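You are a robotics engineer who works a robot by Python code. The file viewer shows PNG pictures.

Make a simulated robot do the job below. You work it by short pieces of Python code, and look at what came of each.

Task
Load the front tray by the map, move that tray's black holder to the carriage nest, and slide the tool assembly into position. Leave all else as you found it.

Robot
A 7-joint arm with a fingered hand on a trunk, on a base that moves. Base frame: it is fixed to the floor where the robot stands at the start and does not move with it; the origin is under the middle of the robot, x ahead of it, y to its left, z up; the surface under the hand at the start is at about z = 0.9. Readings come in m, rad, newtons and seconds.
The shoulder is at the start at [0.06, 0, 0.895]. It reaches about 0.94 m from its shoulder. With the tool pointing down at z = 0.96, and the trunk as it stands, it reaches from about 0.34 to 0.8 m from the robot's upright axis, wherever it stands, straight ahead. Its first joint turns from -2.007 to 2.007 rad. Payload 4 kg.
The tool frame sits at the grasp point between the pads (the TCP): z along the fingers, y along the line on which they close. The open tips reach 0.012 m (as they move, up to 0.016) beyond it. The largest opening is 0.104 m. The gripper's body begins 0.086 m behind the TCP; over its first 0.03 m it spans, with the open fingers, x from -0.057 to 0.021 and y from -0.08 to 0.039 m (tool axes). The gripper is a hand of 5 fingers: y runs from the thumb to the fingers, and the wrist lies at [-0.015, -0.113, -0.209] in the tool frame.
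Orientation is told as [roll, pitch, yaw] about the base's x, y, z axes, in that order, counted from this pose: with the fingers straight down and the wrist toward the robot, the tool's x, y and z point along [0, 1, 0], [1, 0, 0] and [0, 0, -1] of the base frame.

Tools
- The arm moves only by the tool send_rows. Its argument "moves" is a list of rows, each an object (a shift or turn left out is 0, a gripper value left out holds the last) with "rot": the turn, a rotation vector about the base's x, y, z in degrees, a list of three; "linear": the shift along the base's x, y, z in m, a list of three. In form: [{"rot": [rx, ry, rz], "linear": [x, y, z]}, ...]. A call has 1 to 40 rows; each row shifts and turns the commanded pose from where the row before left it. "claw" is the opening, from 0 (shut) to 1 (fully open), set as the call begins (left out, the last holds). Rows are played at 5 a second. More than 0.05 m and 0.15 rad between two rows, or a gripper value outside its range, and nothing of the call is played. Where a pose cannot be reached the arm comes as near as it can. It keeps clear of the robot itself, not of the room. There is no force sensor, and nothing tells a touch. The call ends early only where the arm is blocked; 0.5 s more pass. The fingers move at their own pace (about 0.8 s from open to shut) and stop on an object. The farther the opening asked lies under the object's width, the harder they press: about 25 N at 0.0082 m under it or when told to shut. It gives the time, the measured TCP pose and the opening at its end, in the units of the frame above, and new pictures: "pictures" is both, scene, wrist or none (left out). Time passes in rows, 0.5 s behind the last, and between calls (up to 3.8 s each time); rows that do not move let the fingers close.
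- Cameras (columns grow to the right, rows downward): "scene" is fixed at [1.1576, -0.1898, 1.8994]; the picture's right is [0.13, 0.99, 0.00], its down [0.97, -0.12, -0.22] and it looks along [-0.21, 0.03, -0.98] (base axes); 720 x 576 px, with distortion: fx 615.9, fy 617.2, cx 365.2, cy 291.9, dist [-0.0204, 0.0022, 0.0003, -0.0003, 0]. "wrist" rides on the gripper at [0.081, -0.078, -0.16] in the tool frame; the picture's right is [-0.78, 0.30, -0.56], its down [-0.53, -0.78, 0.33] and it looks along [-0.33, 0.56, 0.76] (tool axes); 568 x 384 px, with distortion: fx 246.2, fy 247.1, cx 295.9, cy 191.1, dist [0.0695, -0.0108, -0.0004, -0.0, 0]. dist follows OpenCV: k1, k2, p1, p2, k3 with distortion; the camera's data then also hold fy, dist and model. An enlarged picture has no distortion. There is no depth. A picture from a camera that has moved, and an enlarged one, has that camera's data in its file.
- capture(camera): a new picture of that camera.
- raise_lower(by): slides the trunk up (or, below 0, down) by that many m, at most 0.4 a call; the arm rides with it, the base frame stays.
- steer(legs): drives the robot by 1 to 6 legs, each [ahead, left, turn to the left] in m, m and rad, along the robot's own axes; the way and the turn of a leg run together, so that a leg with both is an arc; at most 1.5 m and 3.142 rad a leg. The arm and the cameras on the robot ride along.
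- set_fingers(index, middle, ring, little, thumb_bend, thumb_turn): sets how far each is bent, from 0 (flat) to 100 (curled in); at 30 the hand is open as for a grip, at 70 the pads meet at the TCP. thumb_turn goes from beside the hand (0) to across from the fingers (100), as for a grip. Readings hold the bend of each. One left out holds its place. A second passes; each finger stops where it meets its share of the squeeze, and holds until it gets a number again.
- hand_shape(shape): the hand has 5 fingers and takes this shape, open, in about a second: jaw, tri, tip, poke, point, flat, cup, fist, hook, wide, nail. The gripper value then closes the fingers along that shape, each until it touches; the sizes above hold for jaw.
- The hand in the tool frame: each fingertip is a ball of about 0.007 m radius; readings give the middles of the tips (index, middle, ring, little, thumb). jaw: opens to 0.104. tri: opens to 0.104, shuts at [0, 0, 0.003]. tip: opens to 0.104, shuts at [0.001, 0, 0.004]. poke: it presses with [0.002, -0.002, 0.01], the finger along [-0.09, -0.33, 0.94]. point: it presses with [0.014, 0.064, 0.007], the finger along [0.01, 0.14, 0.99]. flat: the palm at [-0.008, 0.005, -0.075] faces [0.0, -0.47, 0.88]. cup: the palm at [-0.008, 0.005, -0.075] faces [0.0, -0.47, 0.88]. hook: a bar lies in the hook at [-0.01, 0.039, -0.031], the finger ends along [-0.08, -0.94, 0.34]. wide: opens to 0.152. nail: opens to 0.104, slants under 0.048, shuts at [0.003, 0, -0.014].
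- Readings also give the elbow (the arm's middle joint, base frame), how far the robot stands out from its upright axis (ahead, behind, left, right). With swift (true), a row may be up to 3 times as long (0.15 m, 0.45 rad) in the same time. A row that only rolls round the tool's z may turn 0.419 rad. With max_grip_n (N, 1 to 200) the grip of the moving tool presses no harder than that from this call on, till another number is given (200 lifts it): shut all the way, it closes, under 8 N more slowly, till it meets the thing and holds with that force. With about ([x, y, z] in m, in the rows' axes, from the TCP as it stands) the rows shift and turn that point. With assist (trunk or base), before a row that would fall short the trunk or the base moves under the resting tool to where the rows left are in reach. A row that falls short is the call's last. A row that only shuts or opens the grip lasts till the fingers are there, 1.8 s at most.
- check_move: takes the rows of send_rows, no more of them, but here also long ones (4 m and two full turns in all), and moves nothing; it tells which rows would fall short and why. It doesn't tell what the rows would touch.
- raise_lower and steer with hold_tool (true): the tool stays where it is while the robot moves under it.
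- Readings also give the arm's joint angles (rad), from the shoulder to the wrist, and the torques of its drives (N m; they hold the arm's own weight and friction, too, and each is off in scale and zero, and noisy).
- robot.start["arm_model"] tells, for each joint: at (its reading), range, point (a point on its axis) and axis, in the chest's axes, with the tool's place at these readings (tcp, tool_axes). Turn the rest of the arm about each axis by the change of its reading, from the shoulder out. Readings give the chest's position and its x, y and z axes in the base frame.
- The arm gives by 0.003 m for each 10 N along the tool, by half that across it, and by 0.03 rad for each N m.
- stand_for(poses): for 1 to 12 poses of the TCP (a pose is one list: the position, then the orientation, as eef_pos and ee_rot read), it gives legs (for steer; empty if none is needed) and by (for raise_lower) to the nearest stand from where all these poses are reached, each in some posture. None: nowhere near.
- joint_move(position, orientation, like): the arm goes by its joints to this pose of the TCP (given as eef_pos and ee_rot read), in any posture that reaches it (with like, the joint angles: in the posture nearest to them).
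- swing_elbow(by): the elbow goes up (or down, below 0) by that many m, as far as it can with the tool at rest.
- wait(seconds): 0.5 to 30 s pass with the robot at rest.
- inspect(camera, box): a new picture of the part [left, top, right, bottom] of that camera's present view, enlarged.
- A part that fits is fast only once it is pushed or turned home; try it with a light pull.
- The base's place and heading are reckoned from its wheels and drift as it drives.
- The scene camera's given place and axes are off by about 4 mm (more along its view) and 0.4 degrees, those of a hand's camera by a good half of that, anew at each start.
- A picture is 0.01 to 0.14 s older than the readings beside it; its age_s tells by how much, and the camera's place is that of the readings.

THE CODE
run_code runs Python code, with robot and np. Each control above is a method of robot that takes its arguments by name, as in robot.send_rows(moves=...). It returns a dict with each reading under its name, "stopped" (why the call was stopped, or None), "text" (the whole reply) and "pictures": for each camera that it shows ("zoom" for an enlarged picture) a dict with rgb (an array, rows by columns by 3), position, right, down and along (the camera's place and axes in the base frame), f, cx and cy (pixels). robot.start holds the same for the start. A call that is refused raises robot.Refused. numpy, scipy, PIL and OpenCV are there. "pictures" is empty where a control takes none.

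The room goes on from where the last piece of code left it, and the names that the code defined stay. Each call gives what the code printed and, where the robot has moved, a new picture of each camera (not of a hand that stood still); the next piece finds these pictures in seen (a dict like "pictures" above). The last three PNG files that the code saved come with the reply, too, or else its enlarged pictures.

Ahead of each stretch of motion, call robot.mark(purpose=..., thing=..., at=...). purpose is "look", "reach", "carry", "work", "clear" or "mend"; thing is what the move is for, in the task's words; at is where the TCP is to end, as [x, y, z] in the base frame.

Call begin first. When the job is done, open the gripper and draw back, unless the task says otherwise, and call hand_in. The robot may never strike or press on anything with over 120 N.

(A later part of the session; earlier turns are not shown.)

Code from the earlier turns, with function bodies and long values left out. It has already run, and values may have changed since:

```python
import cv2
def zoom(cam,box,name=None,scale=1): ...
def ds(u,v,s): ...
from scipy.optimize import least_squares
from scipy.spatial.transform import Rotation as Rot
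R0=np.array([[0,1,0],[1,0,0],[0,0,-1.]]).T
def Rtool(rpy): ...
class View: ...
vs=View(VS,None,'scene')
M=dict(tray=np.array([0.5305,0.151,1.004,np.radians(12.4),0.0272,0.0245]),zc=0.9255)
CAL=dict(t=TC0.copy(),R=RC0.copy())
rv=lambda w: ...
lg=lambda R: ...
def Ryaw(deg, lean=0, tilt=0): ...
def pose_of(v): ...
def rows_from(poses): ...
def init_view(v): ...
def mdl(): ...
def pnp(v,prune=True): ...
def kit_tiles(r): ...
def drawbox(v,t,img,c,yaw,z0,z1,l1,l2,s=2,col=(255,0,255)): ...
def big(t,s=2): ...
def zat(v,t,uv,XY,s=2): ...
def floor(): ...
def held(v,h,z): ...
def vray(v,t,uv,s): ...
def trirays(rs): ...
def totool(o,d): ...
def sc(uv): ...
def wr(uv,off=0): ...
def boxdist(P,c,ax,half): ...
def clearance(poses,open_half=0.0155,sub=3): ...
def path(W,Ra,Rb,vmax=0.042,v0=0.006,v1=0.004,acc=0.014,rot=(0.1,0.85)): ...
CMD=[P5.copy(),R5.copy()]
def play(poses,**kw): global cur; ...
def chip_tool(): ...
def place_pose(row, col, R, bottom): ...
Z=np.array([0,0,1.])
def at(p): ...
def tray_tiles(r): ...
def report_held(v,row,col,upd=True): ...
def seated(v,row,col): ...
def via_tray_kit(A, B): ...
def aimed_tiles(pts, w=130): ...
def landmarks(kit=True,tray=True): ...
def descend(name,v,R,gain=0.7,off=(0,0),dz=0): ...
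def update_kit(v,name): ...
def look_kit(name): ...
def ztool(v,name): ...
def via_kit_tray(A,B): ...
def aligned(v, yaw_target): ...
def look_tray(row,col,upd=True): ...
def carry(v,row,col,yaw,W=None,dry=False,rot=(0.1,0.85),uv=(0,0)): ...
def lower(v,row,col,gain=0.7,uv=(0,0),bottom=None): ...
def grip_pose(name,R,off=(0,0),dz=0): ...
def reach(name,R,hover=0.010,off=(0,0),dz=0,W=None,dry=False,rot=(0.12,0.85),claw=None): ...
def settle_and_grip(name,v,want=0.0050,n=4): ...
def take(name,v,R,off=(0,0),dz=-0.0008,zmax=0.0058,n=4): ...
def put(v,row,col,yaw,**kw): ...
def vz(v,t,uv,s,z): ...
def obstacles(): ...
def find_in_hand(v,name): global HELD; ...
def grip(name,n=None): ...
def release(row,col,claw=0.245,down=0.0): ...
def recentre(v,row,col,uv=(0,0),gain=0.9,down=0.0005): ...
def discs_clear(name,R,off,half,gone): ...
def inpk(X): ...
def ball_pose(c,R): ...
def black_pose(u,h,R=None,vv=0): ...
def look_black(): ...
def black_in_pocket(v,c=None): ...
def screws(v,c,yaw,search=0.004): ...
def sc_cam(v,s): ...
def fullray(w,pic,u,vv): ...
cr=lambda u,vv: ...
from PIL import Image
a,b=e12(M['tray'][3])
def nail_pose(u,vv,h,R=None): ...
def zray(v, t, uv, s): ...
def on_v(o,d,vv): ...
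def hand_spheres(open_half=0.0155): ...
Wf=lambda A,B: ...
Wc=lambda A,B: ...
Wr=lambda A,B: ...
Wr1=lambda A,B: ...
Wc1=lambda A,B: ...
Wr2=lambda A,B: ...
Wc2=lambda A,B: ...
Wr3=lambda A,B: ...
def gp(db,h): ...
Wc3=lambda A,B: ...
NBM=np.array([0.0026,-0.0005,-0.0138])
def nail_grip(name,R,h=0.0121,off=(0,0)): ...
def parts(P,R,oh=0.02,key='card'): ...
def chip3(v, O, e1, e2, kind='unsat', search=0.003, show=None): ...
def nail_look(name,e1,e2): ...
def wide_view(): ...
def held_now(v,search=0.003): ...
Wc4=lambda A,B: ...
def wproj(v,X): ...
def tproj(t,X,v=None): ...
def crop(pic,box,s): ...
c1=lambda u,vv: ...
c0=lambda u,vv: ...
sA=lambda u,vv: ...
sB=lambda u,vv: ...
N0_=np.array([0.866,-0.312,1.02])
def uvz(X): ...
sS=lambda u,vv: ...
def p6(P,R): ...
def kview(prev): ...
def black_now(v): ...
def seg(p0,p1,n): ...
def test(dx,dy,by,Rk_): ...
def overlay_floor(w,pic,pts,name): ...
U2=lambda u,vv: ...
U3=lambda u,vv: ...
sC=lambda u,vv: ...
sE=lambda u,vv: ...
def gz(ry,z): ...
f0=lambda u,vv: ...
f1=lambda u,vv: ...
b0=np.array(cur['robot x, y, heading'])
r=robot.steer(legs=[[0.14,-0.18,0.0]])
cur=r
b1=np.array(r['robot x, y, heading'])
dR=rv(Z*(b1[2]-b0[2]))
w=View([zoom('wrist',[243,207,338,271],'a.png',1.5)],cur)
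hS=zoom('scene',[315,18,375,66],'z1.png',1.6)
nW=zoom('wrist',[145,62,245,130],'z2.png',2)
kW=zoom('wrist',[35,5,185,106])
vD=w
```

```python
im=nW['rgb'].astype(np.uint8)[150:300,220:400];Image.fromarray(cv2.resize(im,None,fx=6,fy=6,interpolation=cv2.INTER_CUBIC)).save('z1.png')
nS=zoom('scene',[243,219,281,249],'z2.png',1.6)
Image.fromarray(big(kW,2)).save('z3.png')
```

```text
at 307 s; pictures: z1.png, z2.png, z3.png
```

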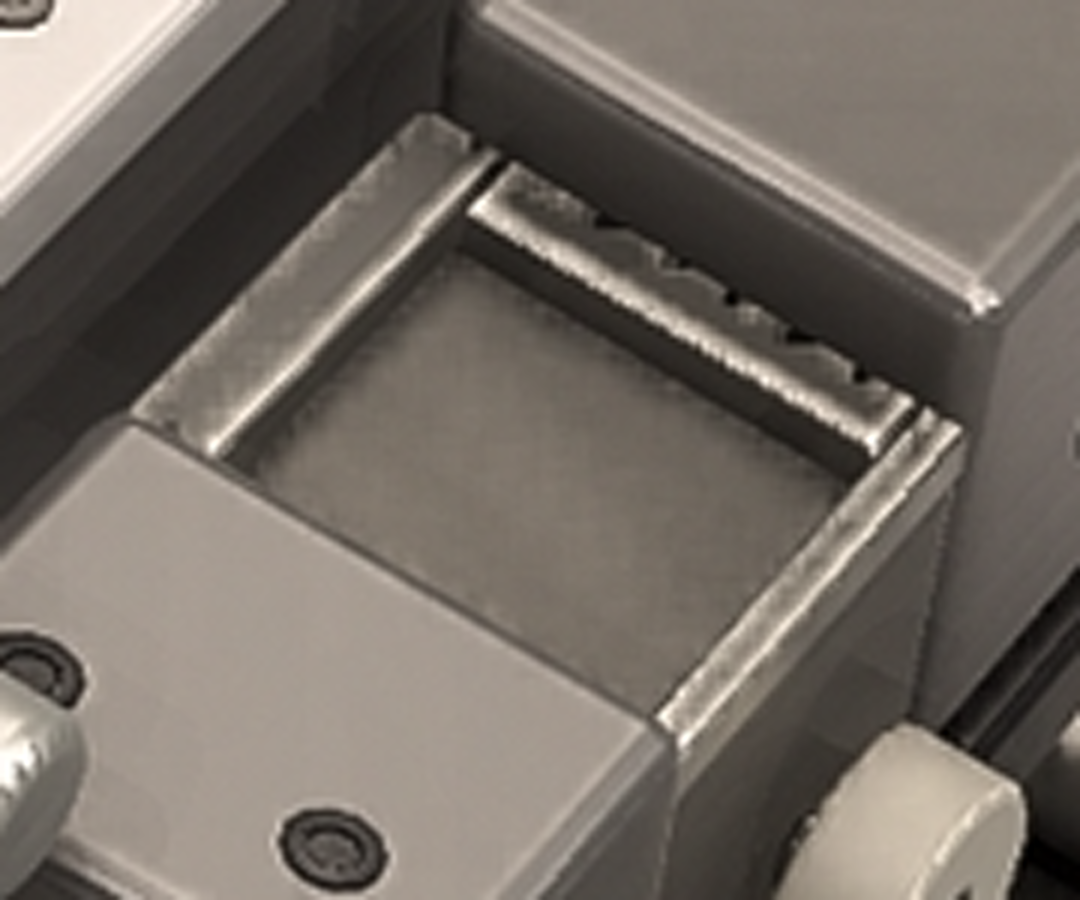

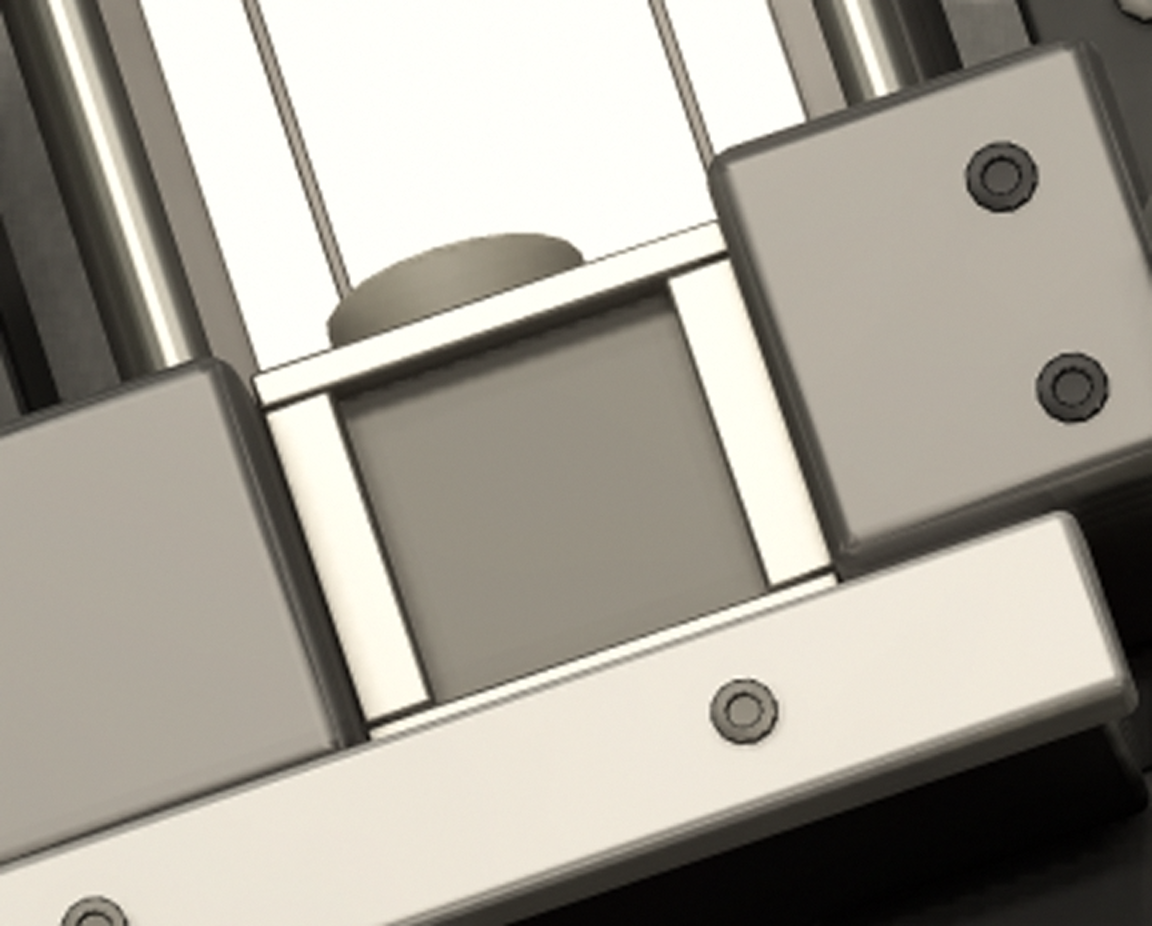

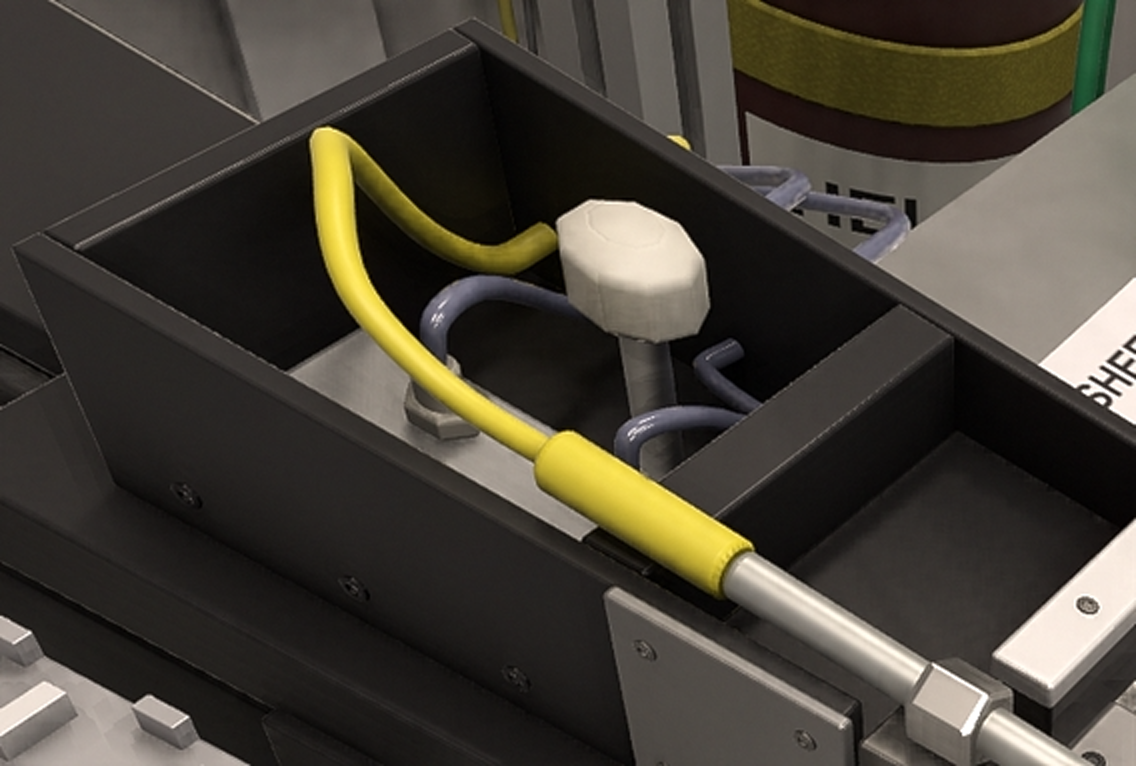

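```python
def nrm(t,uv,s):
    u,w_=ds(*uv,s);return np.array([(u-t['cx'])/t['f'],(w_-t['cy'])/t['f']])
def cW(u,vv): return ((u+.5)/6-.5+220,(vv+.5)/6-.5+150)   # crop of nW -> nW pixel
sN=lambda u,vv:vray(vs,nS,(u,vv),1.6)
sH=lambda u,vv:vray(vs,hS,(u,vv),1.6)
hW=vD.t[0]
OBS={ # name: (fixed rays, normalised point in the present hand view)
 'Lf':([sN(1001,176),U3(594,124)],nrm(nW,cW(333,849),1)),
 'Lb':([sN(1072,387)],nrm(nW,(451,524),2)),
 'Rf':([sA(178,317),U3(744,14)],nrm(nW,(815,290),2)),
 'Rb':([sA(204,399)],nrm(nW,(725,235),2)),
 'barL':([sN(744,711)],nrm(nW,(441,296),2)),
 'barR':([sA(265,462)],nrm(nW,(603,140),2)),
 'd1':([sA(865,299),U3(403,174)],nrm(nW,(213,695),2)),
 'd2':([sA(891,375),U3(347,140)],nrm(nW,(114,641),2)),
 'plate':([sE(484,439),U2(83,594)],nrm(hW,(90,125),1.5)),
 'hole':([sE(742,112)],nrm(hW,(171,549),1.5)),
 'k_screwI':([sH(573,457)],nrm(hW,(425,181),1.5)),
 'k_screwT':([sH(774,382)],nrm(hW,(376,349),1.5)),
 'knobtop':([sB(504,392)],nrm(kW,(622,222),2))}
init_view(vD);p0,C0=vD.p.copy(),vD.C.copy()
def solve_pts(y):
    C=C0@rv(y[3:]);out={};res=[]
    for k,(rs,n) in OBS.items():
        d=C@np.r_[n,1];d/=np.linalg.norm(d);R_=rs+[(p0+y[:3],d)];X,_=trirays(R_);out[k]=X
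        for o,dd in R_: res+=list(np.cross(X-o,dd))
    return out,np.array(res)
s=least_squares(lambda y:np.r_[solve_pts(y)[1]/0.00012,y[:3]/0.005,y[3:]/0.008],np.zeros(6),x_scale=0.001,loss='soft_l1',f_scale=2)
PTS,res=solve_pts(s.x);vD.p=p0+s.x[:3];vD.C=C0@rv(s.x[3:]);print('shift',s.x*1e3,'rms',np.sqrt((res**2).mean())*1e3)
for k,X in PTS.items(): print(k,uvz(X))
P,R=pose_of(vD);print('true-read',(P-np.array(cur['eef_pos']))*1e3,lg(R@Rtool(cur['ee_rot']).T)*1e3,'true-cmd',(P-CMD[0])*1e3,lg(R@CMD[1].T)*1e3)
Wn=lambda u,vv:vray(vD,nW,cW(u,vv),1)
for k,rs in {'far right inner top':[sN(432,702),Wn(466,215)],'front right inner top':[sN(331,394),Wn(875,455)],'front wall R end':[sN(255,374),Wn(962,430)],'right wall outer back':[sN(370,725),Wn(508,160)]}.items():
    X,e=trirays(rs);print(k,uvz(X),e)
```

```text
shift [ 0.7199  0.3806  0.6711 -0.7533  2.3849 -2.2464] rms 0.08986797633376882
Lf [  -6.7   32.1 1029.2]
Lb [   7.3   32.  1029. ]
Rf [  -6.7  -38.9 1029. ]
Rb [   7.3  -38.9 1028.9]
barL [  23.3    8.1 1039.1]
barR [  23.4  -31.9 1038.9]
d1 [  20.3   62.  1012.6]
d2 [  33.4   61.9 1012.2]
plate [-164.6   83.   904.3]
hole [-216.9  153.7  899. ]
k_screwI [-163.3  195.3 1175.6]
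k_screwT [-164.5  210.4 1175.1]
knobtop [ 120.6   -5.  1049.1]
true-read [0.2049 0.2301 0.8512] [-0.7741  3.2347  0.4886] true-cmd [-2.4472  0.2712  0.2006] [-4.8034  2.8429 -7.3289]
far right inner top [  10.5  -10.5 1021.2] [0.14, 0.14]
front right inner top [ -10.   -10.5 1021.3] [0.21, 0.21]
front wall R end [ -12.4  -14.4 1021.8] [0.09, 0.09]
right wall outer back [  10.8  -14.4 1021.6] [0.19, 0.19]
at 307 s; pictures: none, as the robot has not moved
```

```python
zt_=1.0215
for k,uv in {'front left inner':(668,281),'back left inner':(769,590),'back right inner':(432,702),'front right inner':(331,394)}.items(): print(k,uvz(gz(sN(*uv),zt_)))
# floor: foot of the right wall's inner face, seen by the hand camera
for uv in [(470,255),(850,480)]:
    o,d=Wn(*uv);t_=(N0_-0.0103*b-o)@b/(d@b);print('floor',uvz(o+t_*d))
for uv in [(455,255),(240,462)]:
    o,d=Wn(*uv);t_=(N0_+0.0104*a-o)@a/(d@a);print('floor',uvz(o+t_*d))
print('blockL inner edge',uvz(gz(sN(712,165),1.028)),uvz(gz(sN(838,555),1.028)),'blockR',uvz(gz(sN(222,362),1.028)),uvz(gz(sN(345,745),1.028)))
print('blockR corner',[uvz(gz(Wn(*q),z)) for q,z in (((985,300),1.0285),((480,10),1.0285))])
X,e=trirays([sA(700,172),vray(vD,nW,(447,566),2),U3(536,90)]);print('probe end face',uvz(X),e)
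X,e=trirays([sA(748,318),vray(vD,nW,(252,455),2)]);print('nut',uvz(X),e)
H_=lambda u,vv:vray(vD,hW,(u,vv),1.5)
HP={}
for k,rs in {'chip far left':[sH(777,472),H_(318,303)],'chip far right':[sH(634,525),H_(353,187)],'chip near right':[sH(570,394),H_(470,232)],'bottom far left':[sH(833,559),H_(244,354)],
             'rail R far inner':[sH(640,565),H_(323,157)],'rail L far outer':[sH(838,489),H_(272,327)]}.items():
    X,e=trirays(rs);HP[k]=X;print(k,uvz(X),e)
```

```text
front left inner [  -9.7   10.9 1021.5]
back left inner [  10.8   10.8 1021.5]
back right inner [  10.8  -10.4 1021.5]
front right inner [  -9.7  -10.4 1021.5]
floor [   9.9  -10.3 1019.3]
floor [  -9.3  -10.3 1019.4]
floor [  10.4   -9.9 1019.2]
floor [  10.4    8.8 1020.7]
blockL inner edge [ -13.4   16.  1028. ] [  12.3   15.7 1028. ] blockR [ -11.4  -15.4 1028. ] [  13.8  -15.5 1028. ]
blockR corner [array([ -11.7,  -16. , 1028.5]), array([  13.2,  -15.3, 1028.5])]
probe end face [   0.8   44.5 1037. ] [0.06, 0.18, 0.15]
nut [  25.9   44.5 1037.4] [0.29, 0.29]
chip far left [-158.9  208.5 1173.5] [0.1, 0.1]
chip far right [-158.2  197.9 1173.7] [0.04, 0.04]
chip near right [-168.9  196.9 1174.3] [0.01, 0.01]
bottom far left [-156.8  211.8 1164.7] [0.06, 0.06]
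rail R far inner [-154.6  197.1 1174.4] [0.02, 0.02]
rail L far outer [-156.2  212.1 1173.6] [0.04, 0.04]
at 307 s; pictures: none, as the robot has not moved
```

```python
mod=np.array([[0,-7.6,9.4],[0,7.6,9.4],[5.3,5.3,7.8],[5.3,-5.3,7.8],[-5.3,-5.3,7.8],[8.9,8.9,0.1]])*1e-3
obs=np.array([PTS['k_screwI'],PTS['k_screwT'],HP['chip far left'],HP['chip far right'],HP['chip near right'],HP['bottom far left']])
Rh,_=Rot.align_vectors(obs-obs.mean(0),mod-mod.mean(0));Rh=Rh.as_matrix();Oh=obs.mean(0)-Rh@mod.mean(0)
print('res',((mod@Rh.T+Oh-obs)*1e3).round(2));AX=np.array([a,b,Z]).T
print('holder rot vs carriage axes (deg)',np.degrees(lg(AX.T@Rh)).round(1))
P,R=pose_of(vD);HK=dict(o=R.T@(Oh-P),R=R.T@Rh);print('holder in tool',HK['o']*1e3,'ball mid over holder',Rh.T@(P+R@NBM-Oh)*1e3)
cy=np.degrees(np.arctan2(*((PTS['Lf']-PTS['Rf']+PTS['Lb']-PTS['Rb'])[[1,0]])))-90;print('carriage yaw',cy,np.degrees(M['tray'][3]))
NEST=N0_+0.0003*a+0.0002*b;NEST[2]=1.0192
Rt_=AX@HK['R'].T                       # true tool axes with the holder square to the nest
ERRR=R@CMD[1].T;ERRP=P-CMD[0]
Rcmd=ERRR.T@Rt_;print('euler',np.degrees(Rot.from_matrix(Rt_@R0.T).as_euler('xyz')))
def nest_pose(h): return NEST+h*Z-Rt_@HK['o']
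# thumb knuckle against the probe, holder 1.5 mm over the floor
Pn=nest_pose(0.0015)
for nm,q in {'thumb IP cap':(0.0089,-0.0375,-0.0203),'thumb ball':(0.003,-0.0152,-0.0142),'index ball':(0.003,0.0130,-0.0136),'index DIP':(0.003,0.031,-0.0165),'middle PIP':(-0.012,0.031,-0.026)}.items(): print(nm,uvz(Pn+Rt_@np.array(q)))
```

```text
res [[ 0.1  -0.03  0.09]
 [-0.01 -0.03  0.01]
 [-0.25 -0.18 -0.44]
 [-0.11 -0.05 -0.12]
 [ 0.07  0.11  0.19]
 [ 0.2   0.18  0.27]]
holder rot vs carriage axes (deg) [-2.6  5.   5. ]
holder in tool [ 6.2732 -1.6412  1.5967] ball mid over holder [-7.5597 -1.2135 13.9007]
carriage yaw 12.093045222979882 12.082392198040374
euler [ 14.6796   2.4823 -81.9712]
thumb IP cap [  -0.2   35.2 1044.1]
thumb ball [  -5.9   13.6 1035.7]
index ball [  -7.8  -14.5 1033.9]
index DIP [  -9.8  -32.5 1035.9]
middle PIP [ -26.7  -31.5 1041.3]
at 307 s; pictures: none, as the robot has not moved
```

```python
Rt_=Ryaw(-82.4,13,0.5);Rcmd=ERRR.T@Rt_
print('holder rot then',np.degrees(lg(AX.T@Rt_@HK['R'])).round(1))
B=nest_pose(0.0115)-ERRP-0.001*a;A=CMD[0].copy()
ps=path([A,np.array([0.76,-0.25,1.16]),B+0.07*Z-0.025*a,B+0.025*Z-0.004*a,B],CMD[1],Rcmd,vmax=0.034,v0=0.003,acc=0.008,v1=0.003)
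cl=clearance(ps,0.016);cm=robot.check_move(moves=rows_from(ps))['text'].split('\n')[0];print(len(ps),cl,cm)
assert cm.startswith('every row') and min(cl.values())>15
robot.mark(purpose='carry',thing="the front tray's black holder to the carriage nest",at=at(B-0.009*Z))
r=play(ps);print(np.array(r['fingertips'])[[0,4]],r['finger_gap'],r['joint angles'],np.array(r['eef_pos'])-CMD[0])
w=View([zoom('wrist',[243,207,338,271],'a.png',1.5)],cur);init_view(w);black_now(w)
hS2=zoom('scene',[232,205,292,253],'z1.png',1.6)
nW2=zoom('wrist',[205,175,355,276],'z2.png',2)
```

```text
holder rot then [-1.9  1.8 -0.3]
16 {'card': 55.1, 'tray': 327.3, 'tray2': 360.7, 'table': 128.6, 'stop': 80.7} every row is in reach
[[ 0.0031  0.0127 -0.0135]
 [ 0.0036 -0.0153 -0.0147]] 0.0122 [-0.318, 1.1, -0.712, 1.19, 0.021, 0.67, 1.536] [-0.0036  0.0001 -0.001 ]
slip u 0.57 v 0.25 turn -0.6 spacing 15.10 0.64 0.62
at 310 s; pictures: scene, wrist, a.png, z1.png, z2.png
```

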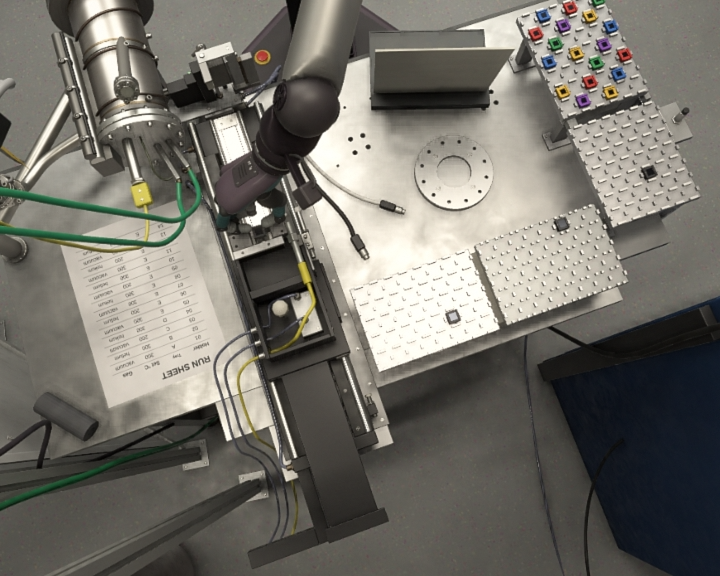

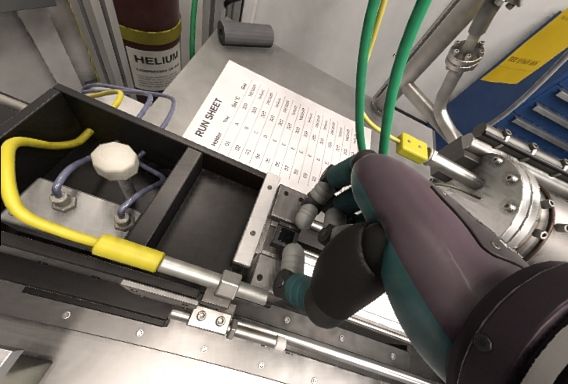

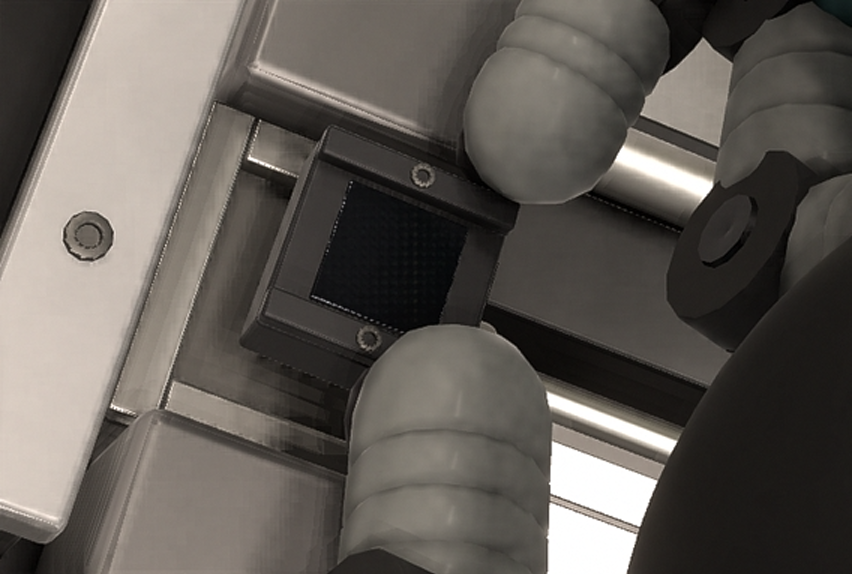

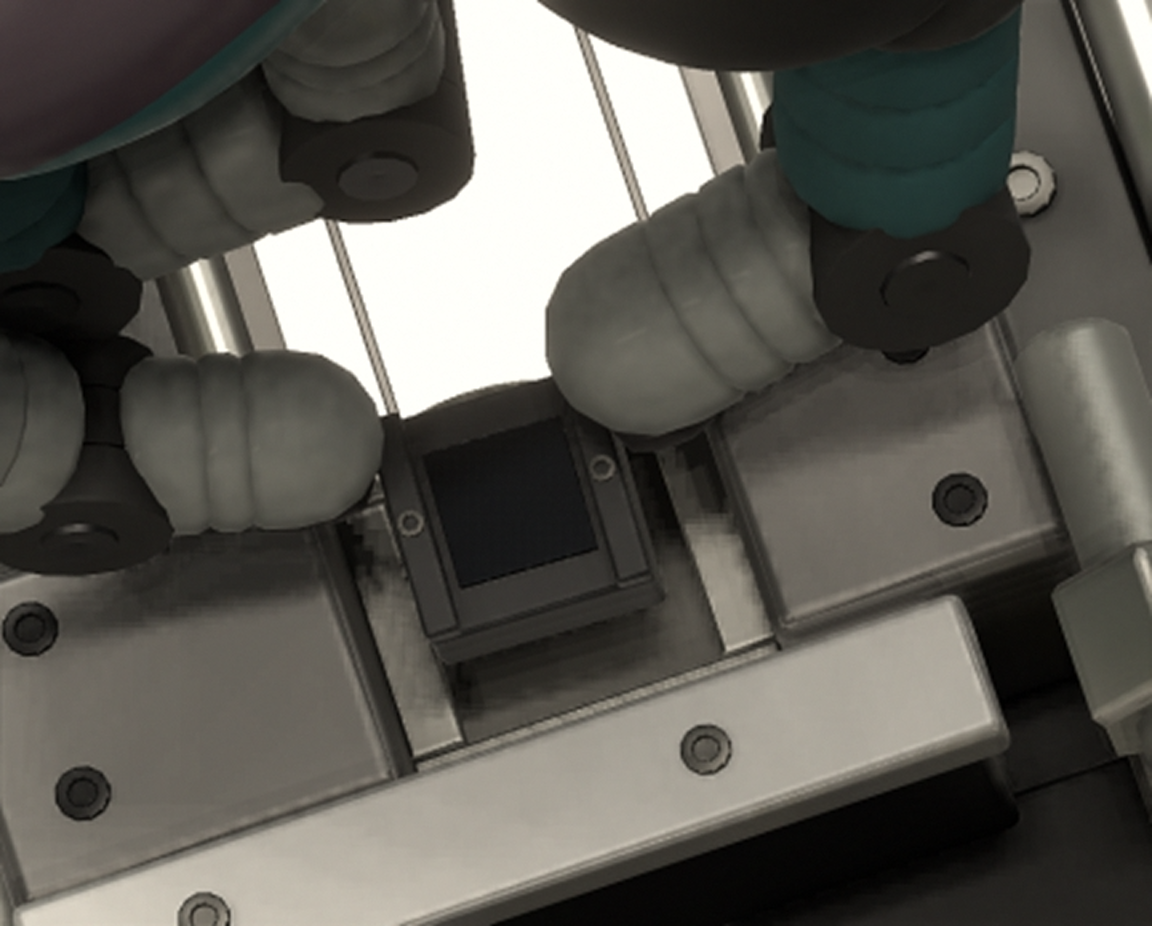

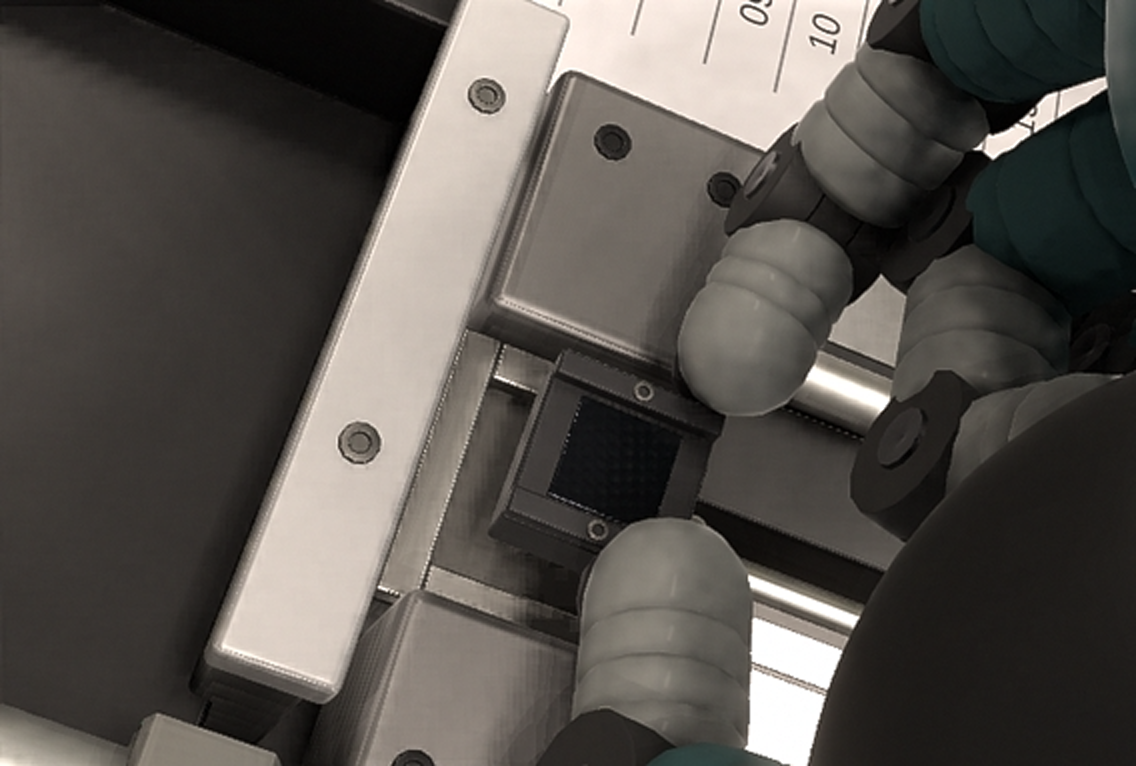

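```python
import copy
def ring(w,X,rad,search=0.003):
    res=0.00005;H=rad+search+0.0006;im=w.patch(X,a,b,H,H,res)
    if im is None: return None
    F=cv2.GaussianBlur(im.astype(np.float32).mean(2),(0,0),1.5);gy,gx=np.gradient(F)
    n=int((rad+0.0003)/res);yy,xx=np.mgrid[-n:n+1,-n:n+1].astype(np.float32);rr=np.hypot(xx,yy)+1e-6
    wgt=((rr>0.3*rad/res)&(rr<n)).astype(np.float32);mag=np.hypot(gx,gy)+1e-3;g=np.minimum(mag,np.percentile(mag,92))/mag**2
    c2,s2=(gx*gx-gy*gy)*g,2*gx*gy*g
    S=cv2.matchTemplate(c2.astype(np.float32),(wgt*(xx*xx-yy*yy)/rr**2).astype(np.float32),cv2.TM_CCORR)+cv2.matchTemplate(s2.astype(np.float32),(wgt*2*xx*yy/rr**2).astype(np.float32),cv2.TM_CCORR)
    i,j=np.unravel_index(S.argmax(),S.shape)
    return X+(i+n-F.shape[0]//2)*res*a+(j+n-F.shape[1]//2)*res*b
CAR={k:PTS[k].copy() for k in ('Lb','Rf','Rb','barL','barR','d1','d2')}
def nest_look(guess,prev=None,pics=True):
    w=View([zoom('wrist',b_) for b_ in ([232,172,327,236],[170,270,290,351],[215,205,310,269],[243,207,338,271])],cur);init_view(w)
    if prev is not None: w.p=w.p+prev.dp;w.C=w.C@prev.dC
    ks=[];N=[]
    for k,X in CAR.items():
        Y=ring(w,X,0.002,0.002)
        if Y is not None: ks.append(k);q=(Y-w.p)@w.C;N.append(q[:2]/q[2])
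    X=np.array([CAR[k] for k in ks]);N=np.array(N);Rt=Rtool(cur['ee_rot']);Cp=Rt@CAL['R'];pp=np.array(cur['eef_pos'])+Rt@CAL['t']
    def E(y): q=(X-y[:3])@(Cp@rv(y[3:]));return (q[:,:2]/q[:,2:3]-N)*q[:,2:3]
    s=least_squares(lambda y:np.r_[E(y).ravel()/0.0001,(y[:3]-pp)/0.003,y[3:]/0.005],np.r_[w.p,0,0,0],loss='cauchy',f_scale=2,x_scale=0.001)
    w.p=s.x[:3];w.C=Cp@rv(s.x[3:]);w.dp=w.p-pp;w.dC=rv(s.x[3:]);print('pnp',dict(zip(ks,(np.linalg.norm(E(s.x),axis=1)*1e3).round(2).tolist())))
    P,R=pose_of(w);print('true-cmd',((P-CMD[0])*1e3).round(2),(lg(R@CMD[1].T)*1e3).round(1))
    O=P+R@HK['o'] if guess is None else guess
    sv=copy.copy(vs);sv.t=[zoom('scene',[232,209,292,257],'z1.png' if pics else None,1.6)]
    out=[]
    for sg in (-1,1):
        G=O+sg*0.0076*b+0.0094*Z;Yw=ring(w,G,0.0009,0.0018);Ys=ring(sv,G,0.0009,0.0018)
        Xs,e=trirays([(w.p,(Yw-w.p)/np.linalg.norm(Yw-w.p)),(sv.p,(Ys-sv.p)/np.linalg.norm(Ys-sv.p))]);out.append(Xs);print(' screw',((Xs-NEST)@AX*1e3).round(2),e)
    d=out[1]-out[0];c=(out[0]+out[1])/2-0.0094*Z;w.o=(c-NEST)@AX;w.yaw=np.degrees(np.arctan2(-d@a,d@b))
    print('holder: u %.2f v %.2f bottom %.2f yaw %.1f roll %.1f span %.2f'%(*(w.o*1e3),w.yaw,np.degrees(np.arcsin(d[2]/np.linalg.norm(d))),np.linalg.norm(d)*1e3))
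    if pics: Image.fromarray(big(w.t[-1],1.5)).save('a.png')
    w.sv=sv;return w
vn=nest_look(None)
```

```text
pnp {'Lb': 0.14, 'Rf': 0.13, 'Rb': 0.05, 'barL': 0.06, 'barR': 0.06, 'd1': 0.08, 'd2': 0.11}
true-cmd [-3.67  0.31 -0.7 ] [-0.2 -1.2 -3.2]
 screw [-2.04 -8.01 18.81] [0.05, 0.05]
 screw [-1.37  7.2  18.88] [0.01, 0.01]
holder: u -1.70 v -0.40 bottom 9.45 yaw -2.5 roll 0.3 span 15.22
at 310 s; pictures: z1.png, a.png
```

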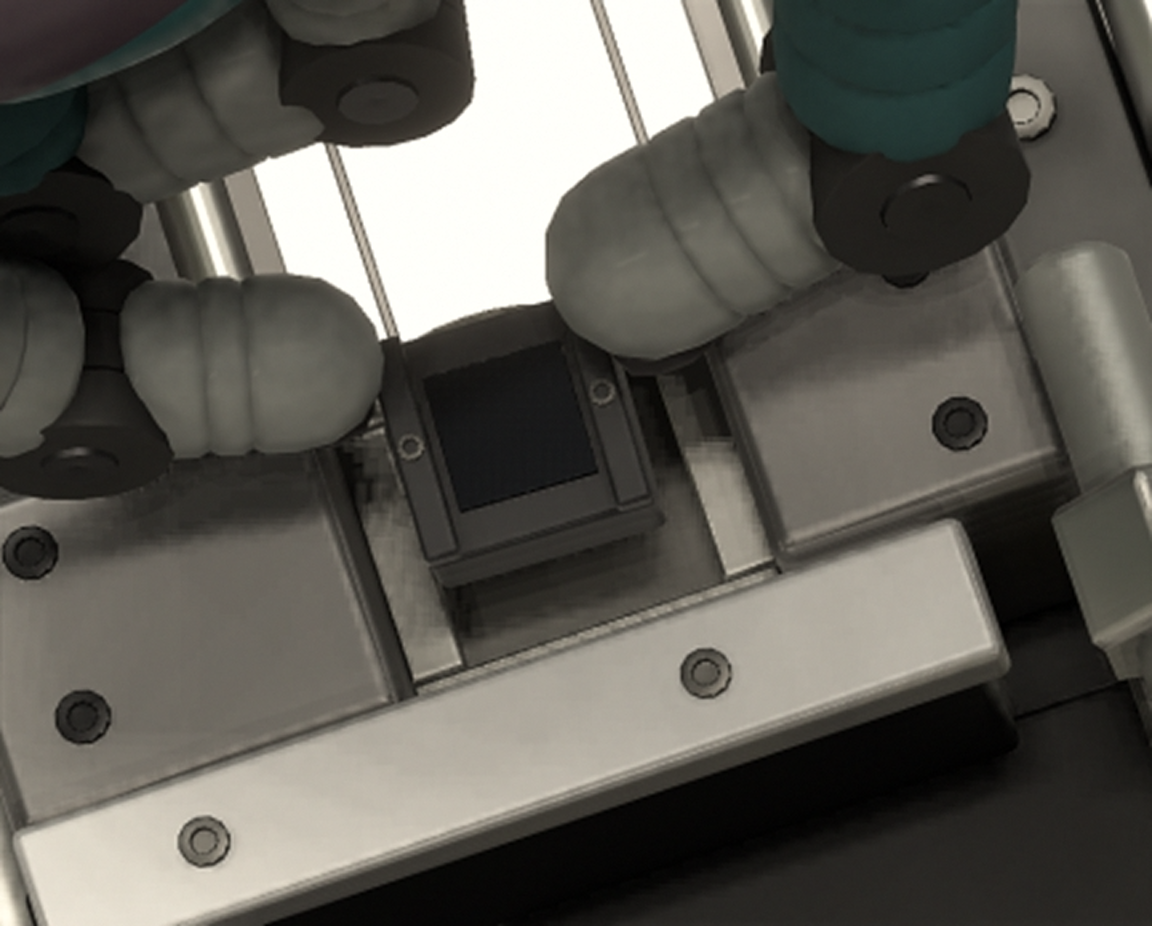

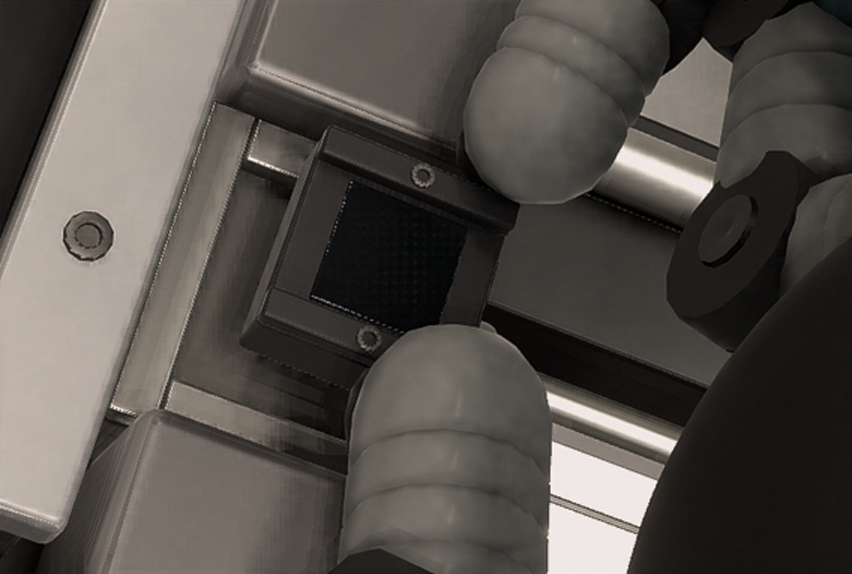

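```python
P,R=pose_of(vn);O=NEST+AX@vn.o;Rz_=rv(Z*np.radians(2.3))
dP=(O+Rz_@(P-O))-P+0.0019*a+0.0004*b
A=CMD[0].copy();T=A+dP-0.0075*Z;Rn=Rz_@CMD[1]
r=play([tuple(CMD),(np.r_[T[:2],A[2]*0.8+T[2]*0.2],Rn),(np.r_[T[:2],A[2]*0.45+T[2]*0.55],Rn),(np.r_[T[:2],A[2]*0.15+T[2]*0.85],Rn),(T,Rn)]);print(np.array(r['fingertips'])[[0,4]],r['finger_gap'])
vn=nest_look(NEST+0.002*Z,vn)
```

```text
[[ 0.0031  0.0127 -0.0135]
 [ 0.0036 -0.0153 -0.0147]] 0.0122
pnp {'Lb': 0.13, 'Rf': 1.33, 'Rb': 0.03, 'barL': 0.07, 'barR': 0.06, 'd1': 0.1, 'd2': 0.14}
true-cmd [-3.25 -0.01  0.19] [-0.2 -0.4 -8.4]
 screw [ 0.56 -7.94 12.53] [0.05, 0.05]
 screw [ 0.66  7.23 12.44] [0.04, 0.04]
holder: u 0.61 v -0.36 bottom 3.08 yaw -0.4 roll -0.3 span 15.17
at 311 s; pictures: scene, wrist, z1.png, a.png
```

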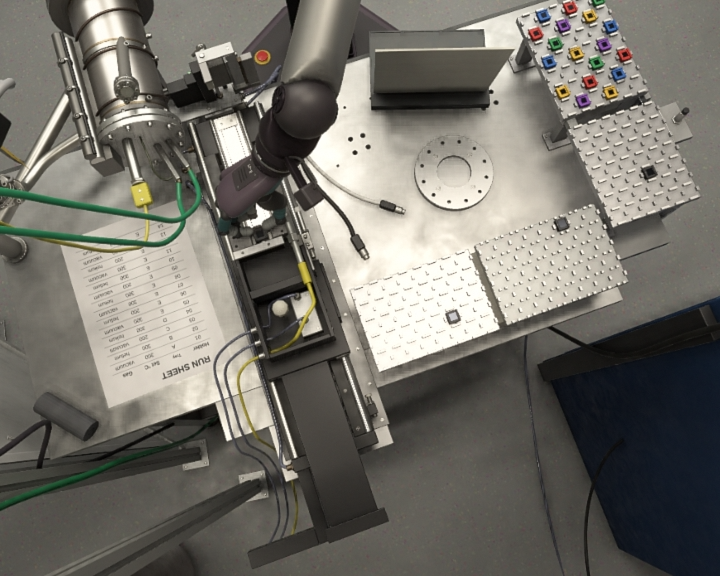

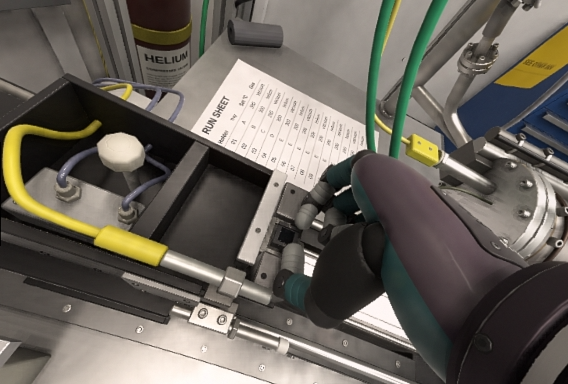

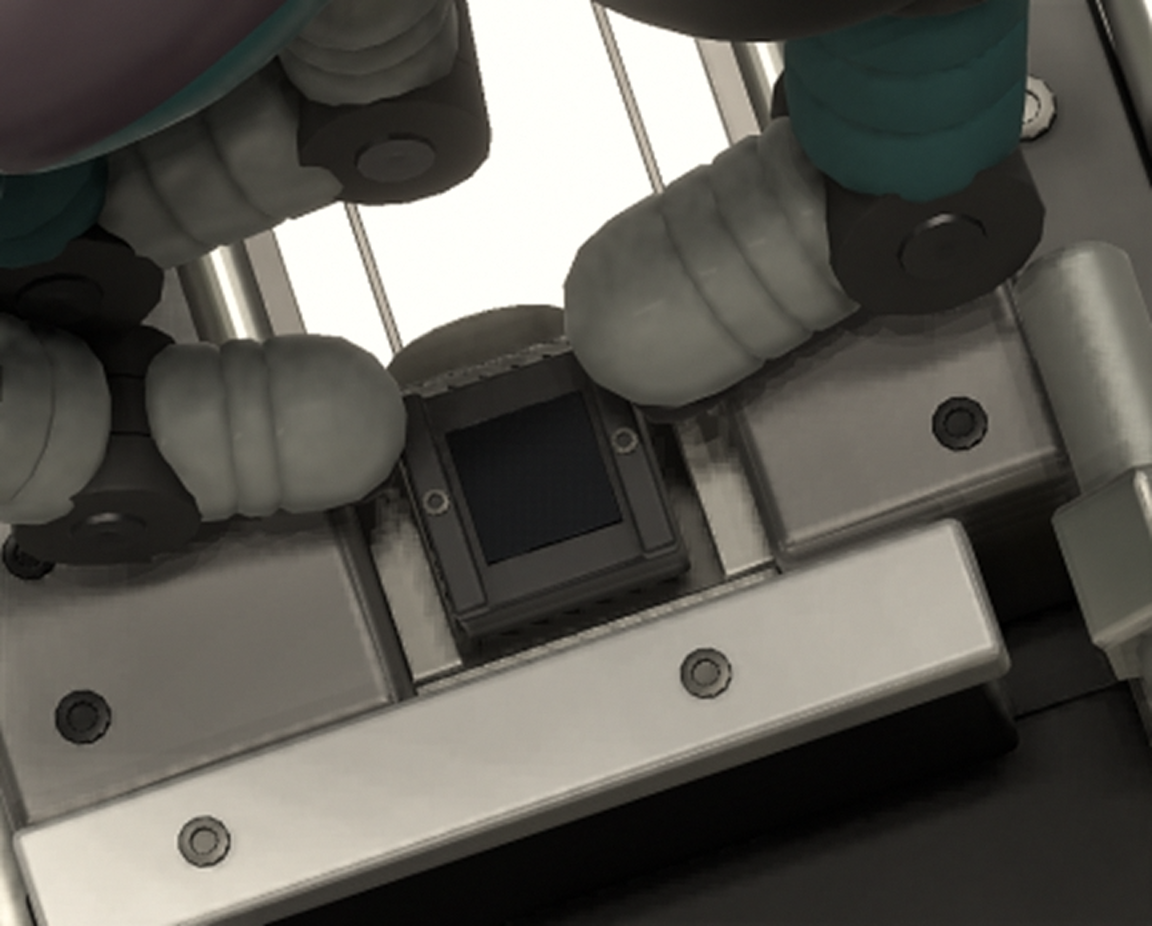

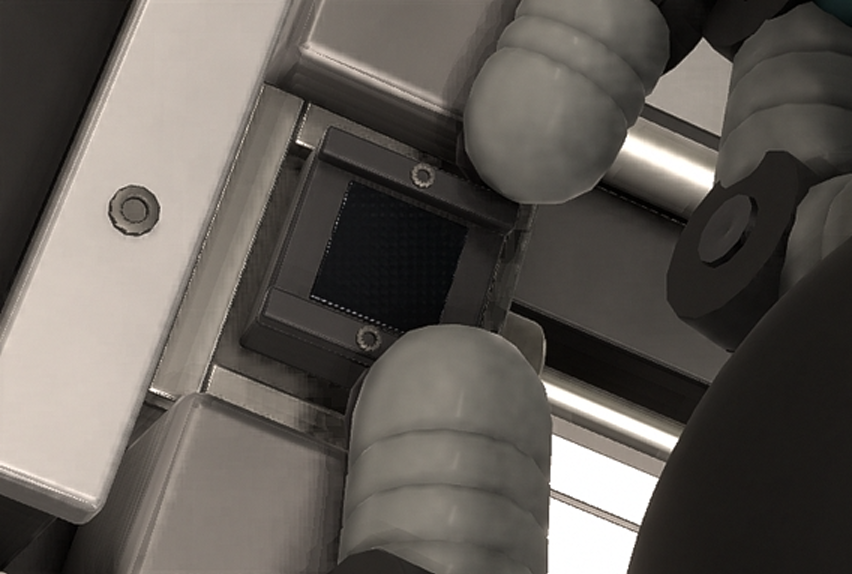

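```python
A=CMD[0].copy();T=A+0.0002*b-0.0016*Z
r=play([tuple(CMD),((A+T)/2,CMD[1]),(T,CMD[1])]);print(np.array(r['fingertips'])[[0,4]],r['finger_gap'])
CAR.pop('Rf')
vn=nest_look(NEST+0.0018*Z,vn)
```

```text
[[ 0.0031  0.0127 -0.0135]
 [ 0.0036 -0.0153 -0.0147]] 0.0122
pnp {'Lb': 0.08, 'Rb': 0.04, 'barL': 0.07, 'barR': 0.03, 'd1': 0.12, 'd2': 0.17}
true-cmd [-3.01 -0.26  1.07] [-0.8 -0.9 -8.1]
 screw [ 0.77 -8.01 11.7 ] [0.01, 0.01]
 screw [ 0.86  7.13 11.66] [0.0, 0.0]
holder: u 0.82 v -0.44 bottom 2.28 yaw -0.3 roll -0.1 span 15.14
at 312 s; pictures: scene, wrist, z1.png, a.png
```

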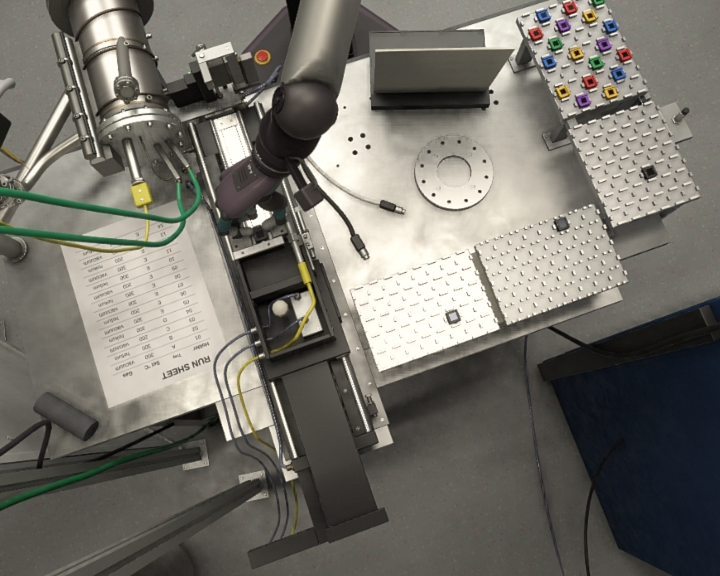

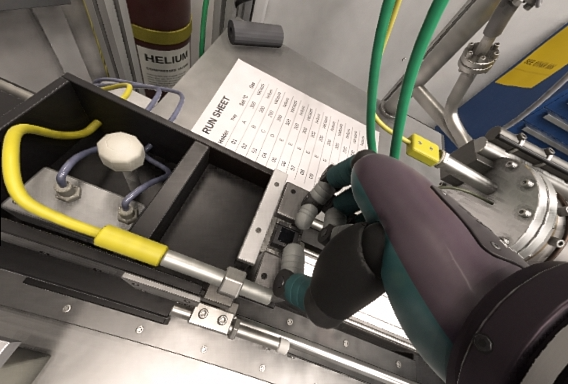

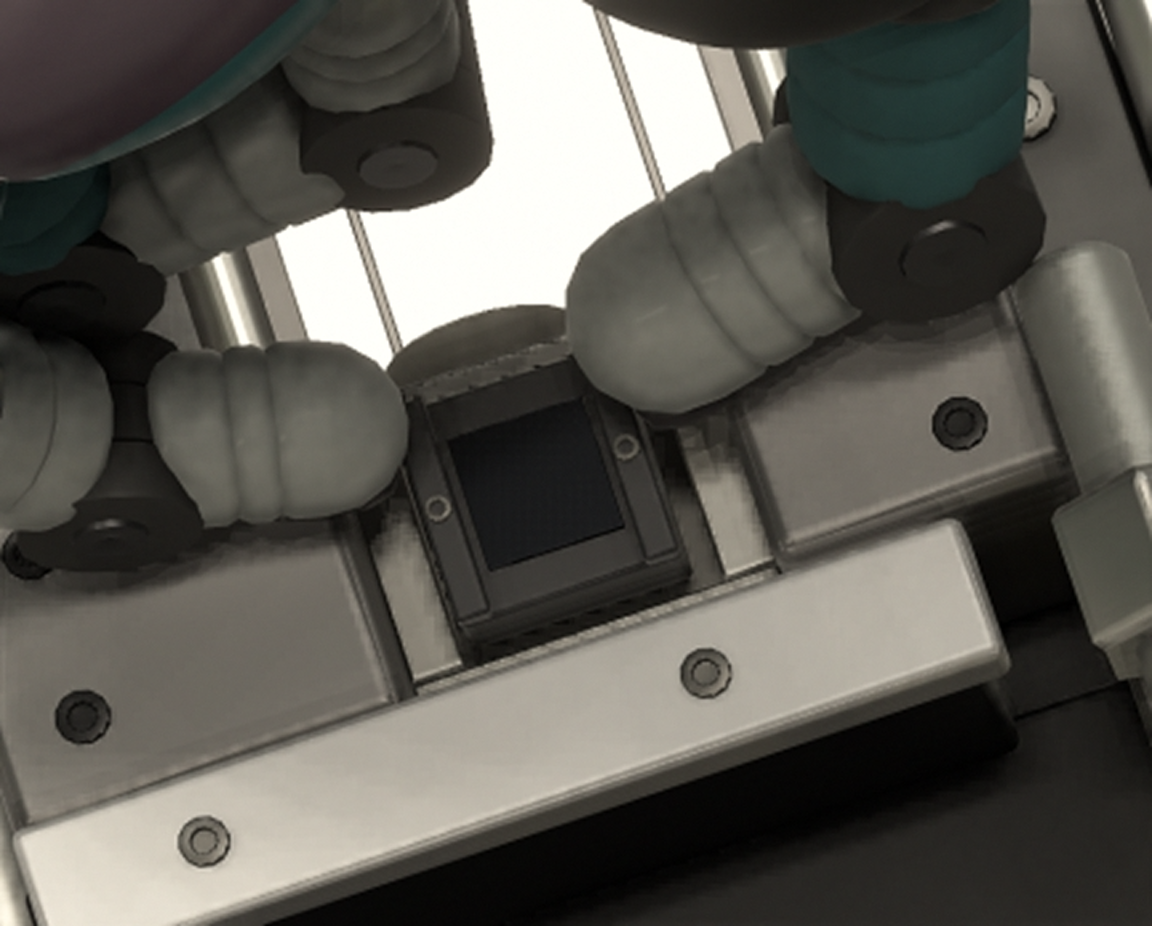

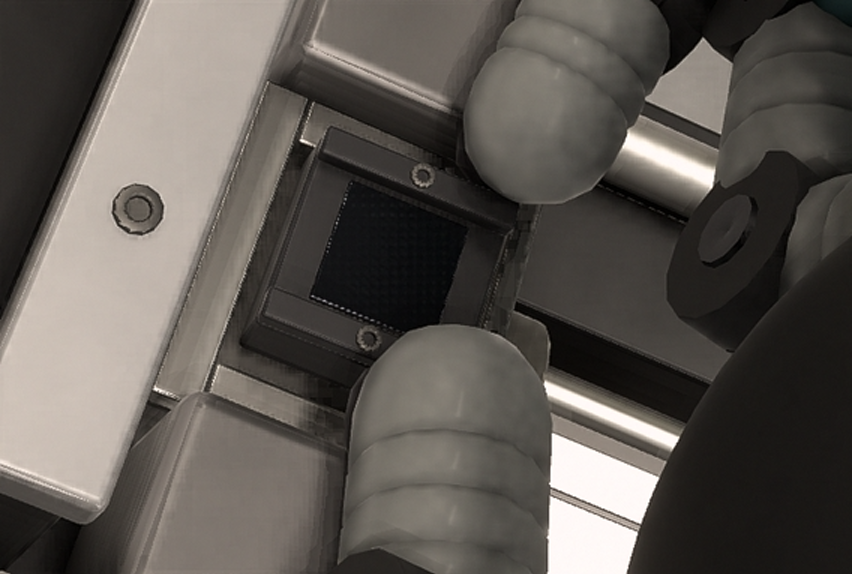

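```python
A=CMD[0].copy();T=A+0.0003*b-0.0011*Z
r=play([tuple(CMD),(T,CMD[1])]);print(np.array(r['fingertips'])[[0,4]],r['finger_gap'])
vn=nest_look(NEST+0.0015*Z+0.0007*a,vn,False)
assert -0.0002<vn.o[0]<0.0016 and abs(vn.o[1])<0.001 and vn.o[2]<0.0026
robot.mark(purpose='clear',thing='black holder in the carriage nest',at=at(CMD[0]))
r=play([tuple(CMD),tuple(CMD)],claw=0.16);print(np.array(r['fingertips'])[[0,4]],r['finger_gap'])
vn=nest_look(NEST,vn)
```

```text
[[ 0.0031  0.0127 -0.0135]
 [ 0.0036 -0.0153 -0.0147]] 0.0125
pnp {'Lb': 0.12, 'Rb': 0.01, 'barL': 0.07, 'barR': 0.01, 'd1': 0.18, 'd2': 0.2}
true-cmd [-3.17 -0.38  1.81] [-1.8 -2.9 -7.7]
 screw [ 0.53 -8.   11.08] [0.04, 0.04]
 screw [ 0.61  7.19 10.84] [0.02, 0.02]
holder: u 0.57 v -0.40 bottom 1.56 yaw -0.3 roll -0.9 span 15.19
!! stopped None err mm [-4.18    0.0122  0.2701] time_s: 313.0
eef_pos: [0.8591, -0.3137, 1.0207]
ee_rot: [0.234, 0.008, -1.397]
finger_gap: 0.0159
shape: nail
bend: [73.0, 98.0, 100.0, 100.0, 50.0, 100.0]
fingertips: [[0.0027, 0.0139, -0.0141], [-0.0094, -0.0029, -0.0543], [-0.0254, -0.0065, -0.0621], [-0.0372, -0.0064, -0.0681], [0.0028, -0.0151
[[ 0.0027  0.0139 -0.0141]
 [ 0.0028 -0.0151 -0.0148]] 0.0159
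pnp {'Lb': 0.13, 'Rb': 0.04, 'barL': 0.05, 'barR': 0.04, 'd1': 0.06, 'd2': 0.13}
true-cmd [-3.61  0.34  1.1 ] [-2.9 -3.6 -7.9]
 screw [-0.45 -7.3   9.4 ] [0.0, 0.0]
 screw [-0.42  7.91  9.67] [0.02, 0.02]
holder: u -0.44 v 0.30 bottom 0.13 yaw -0.1 roll 1.0 span 15.21
at 313 s; pictures: scene, wrist, z1.png, a.png
```

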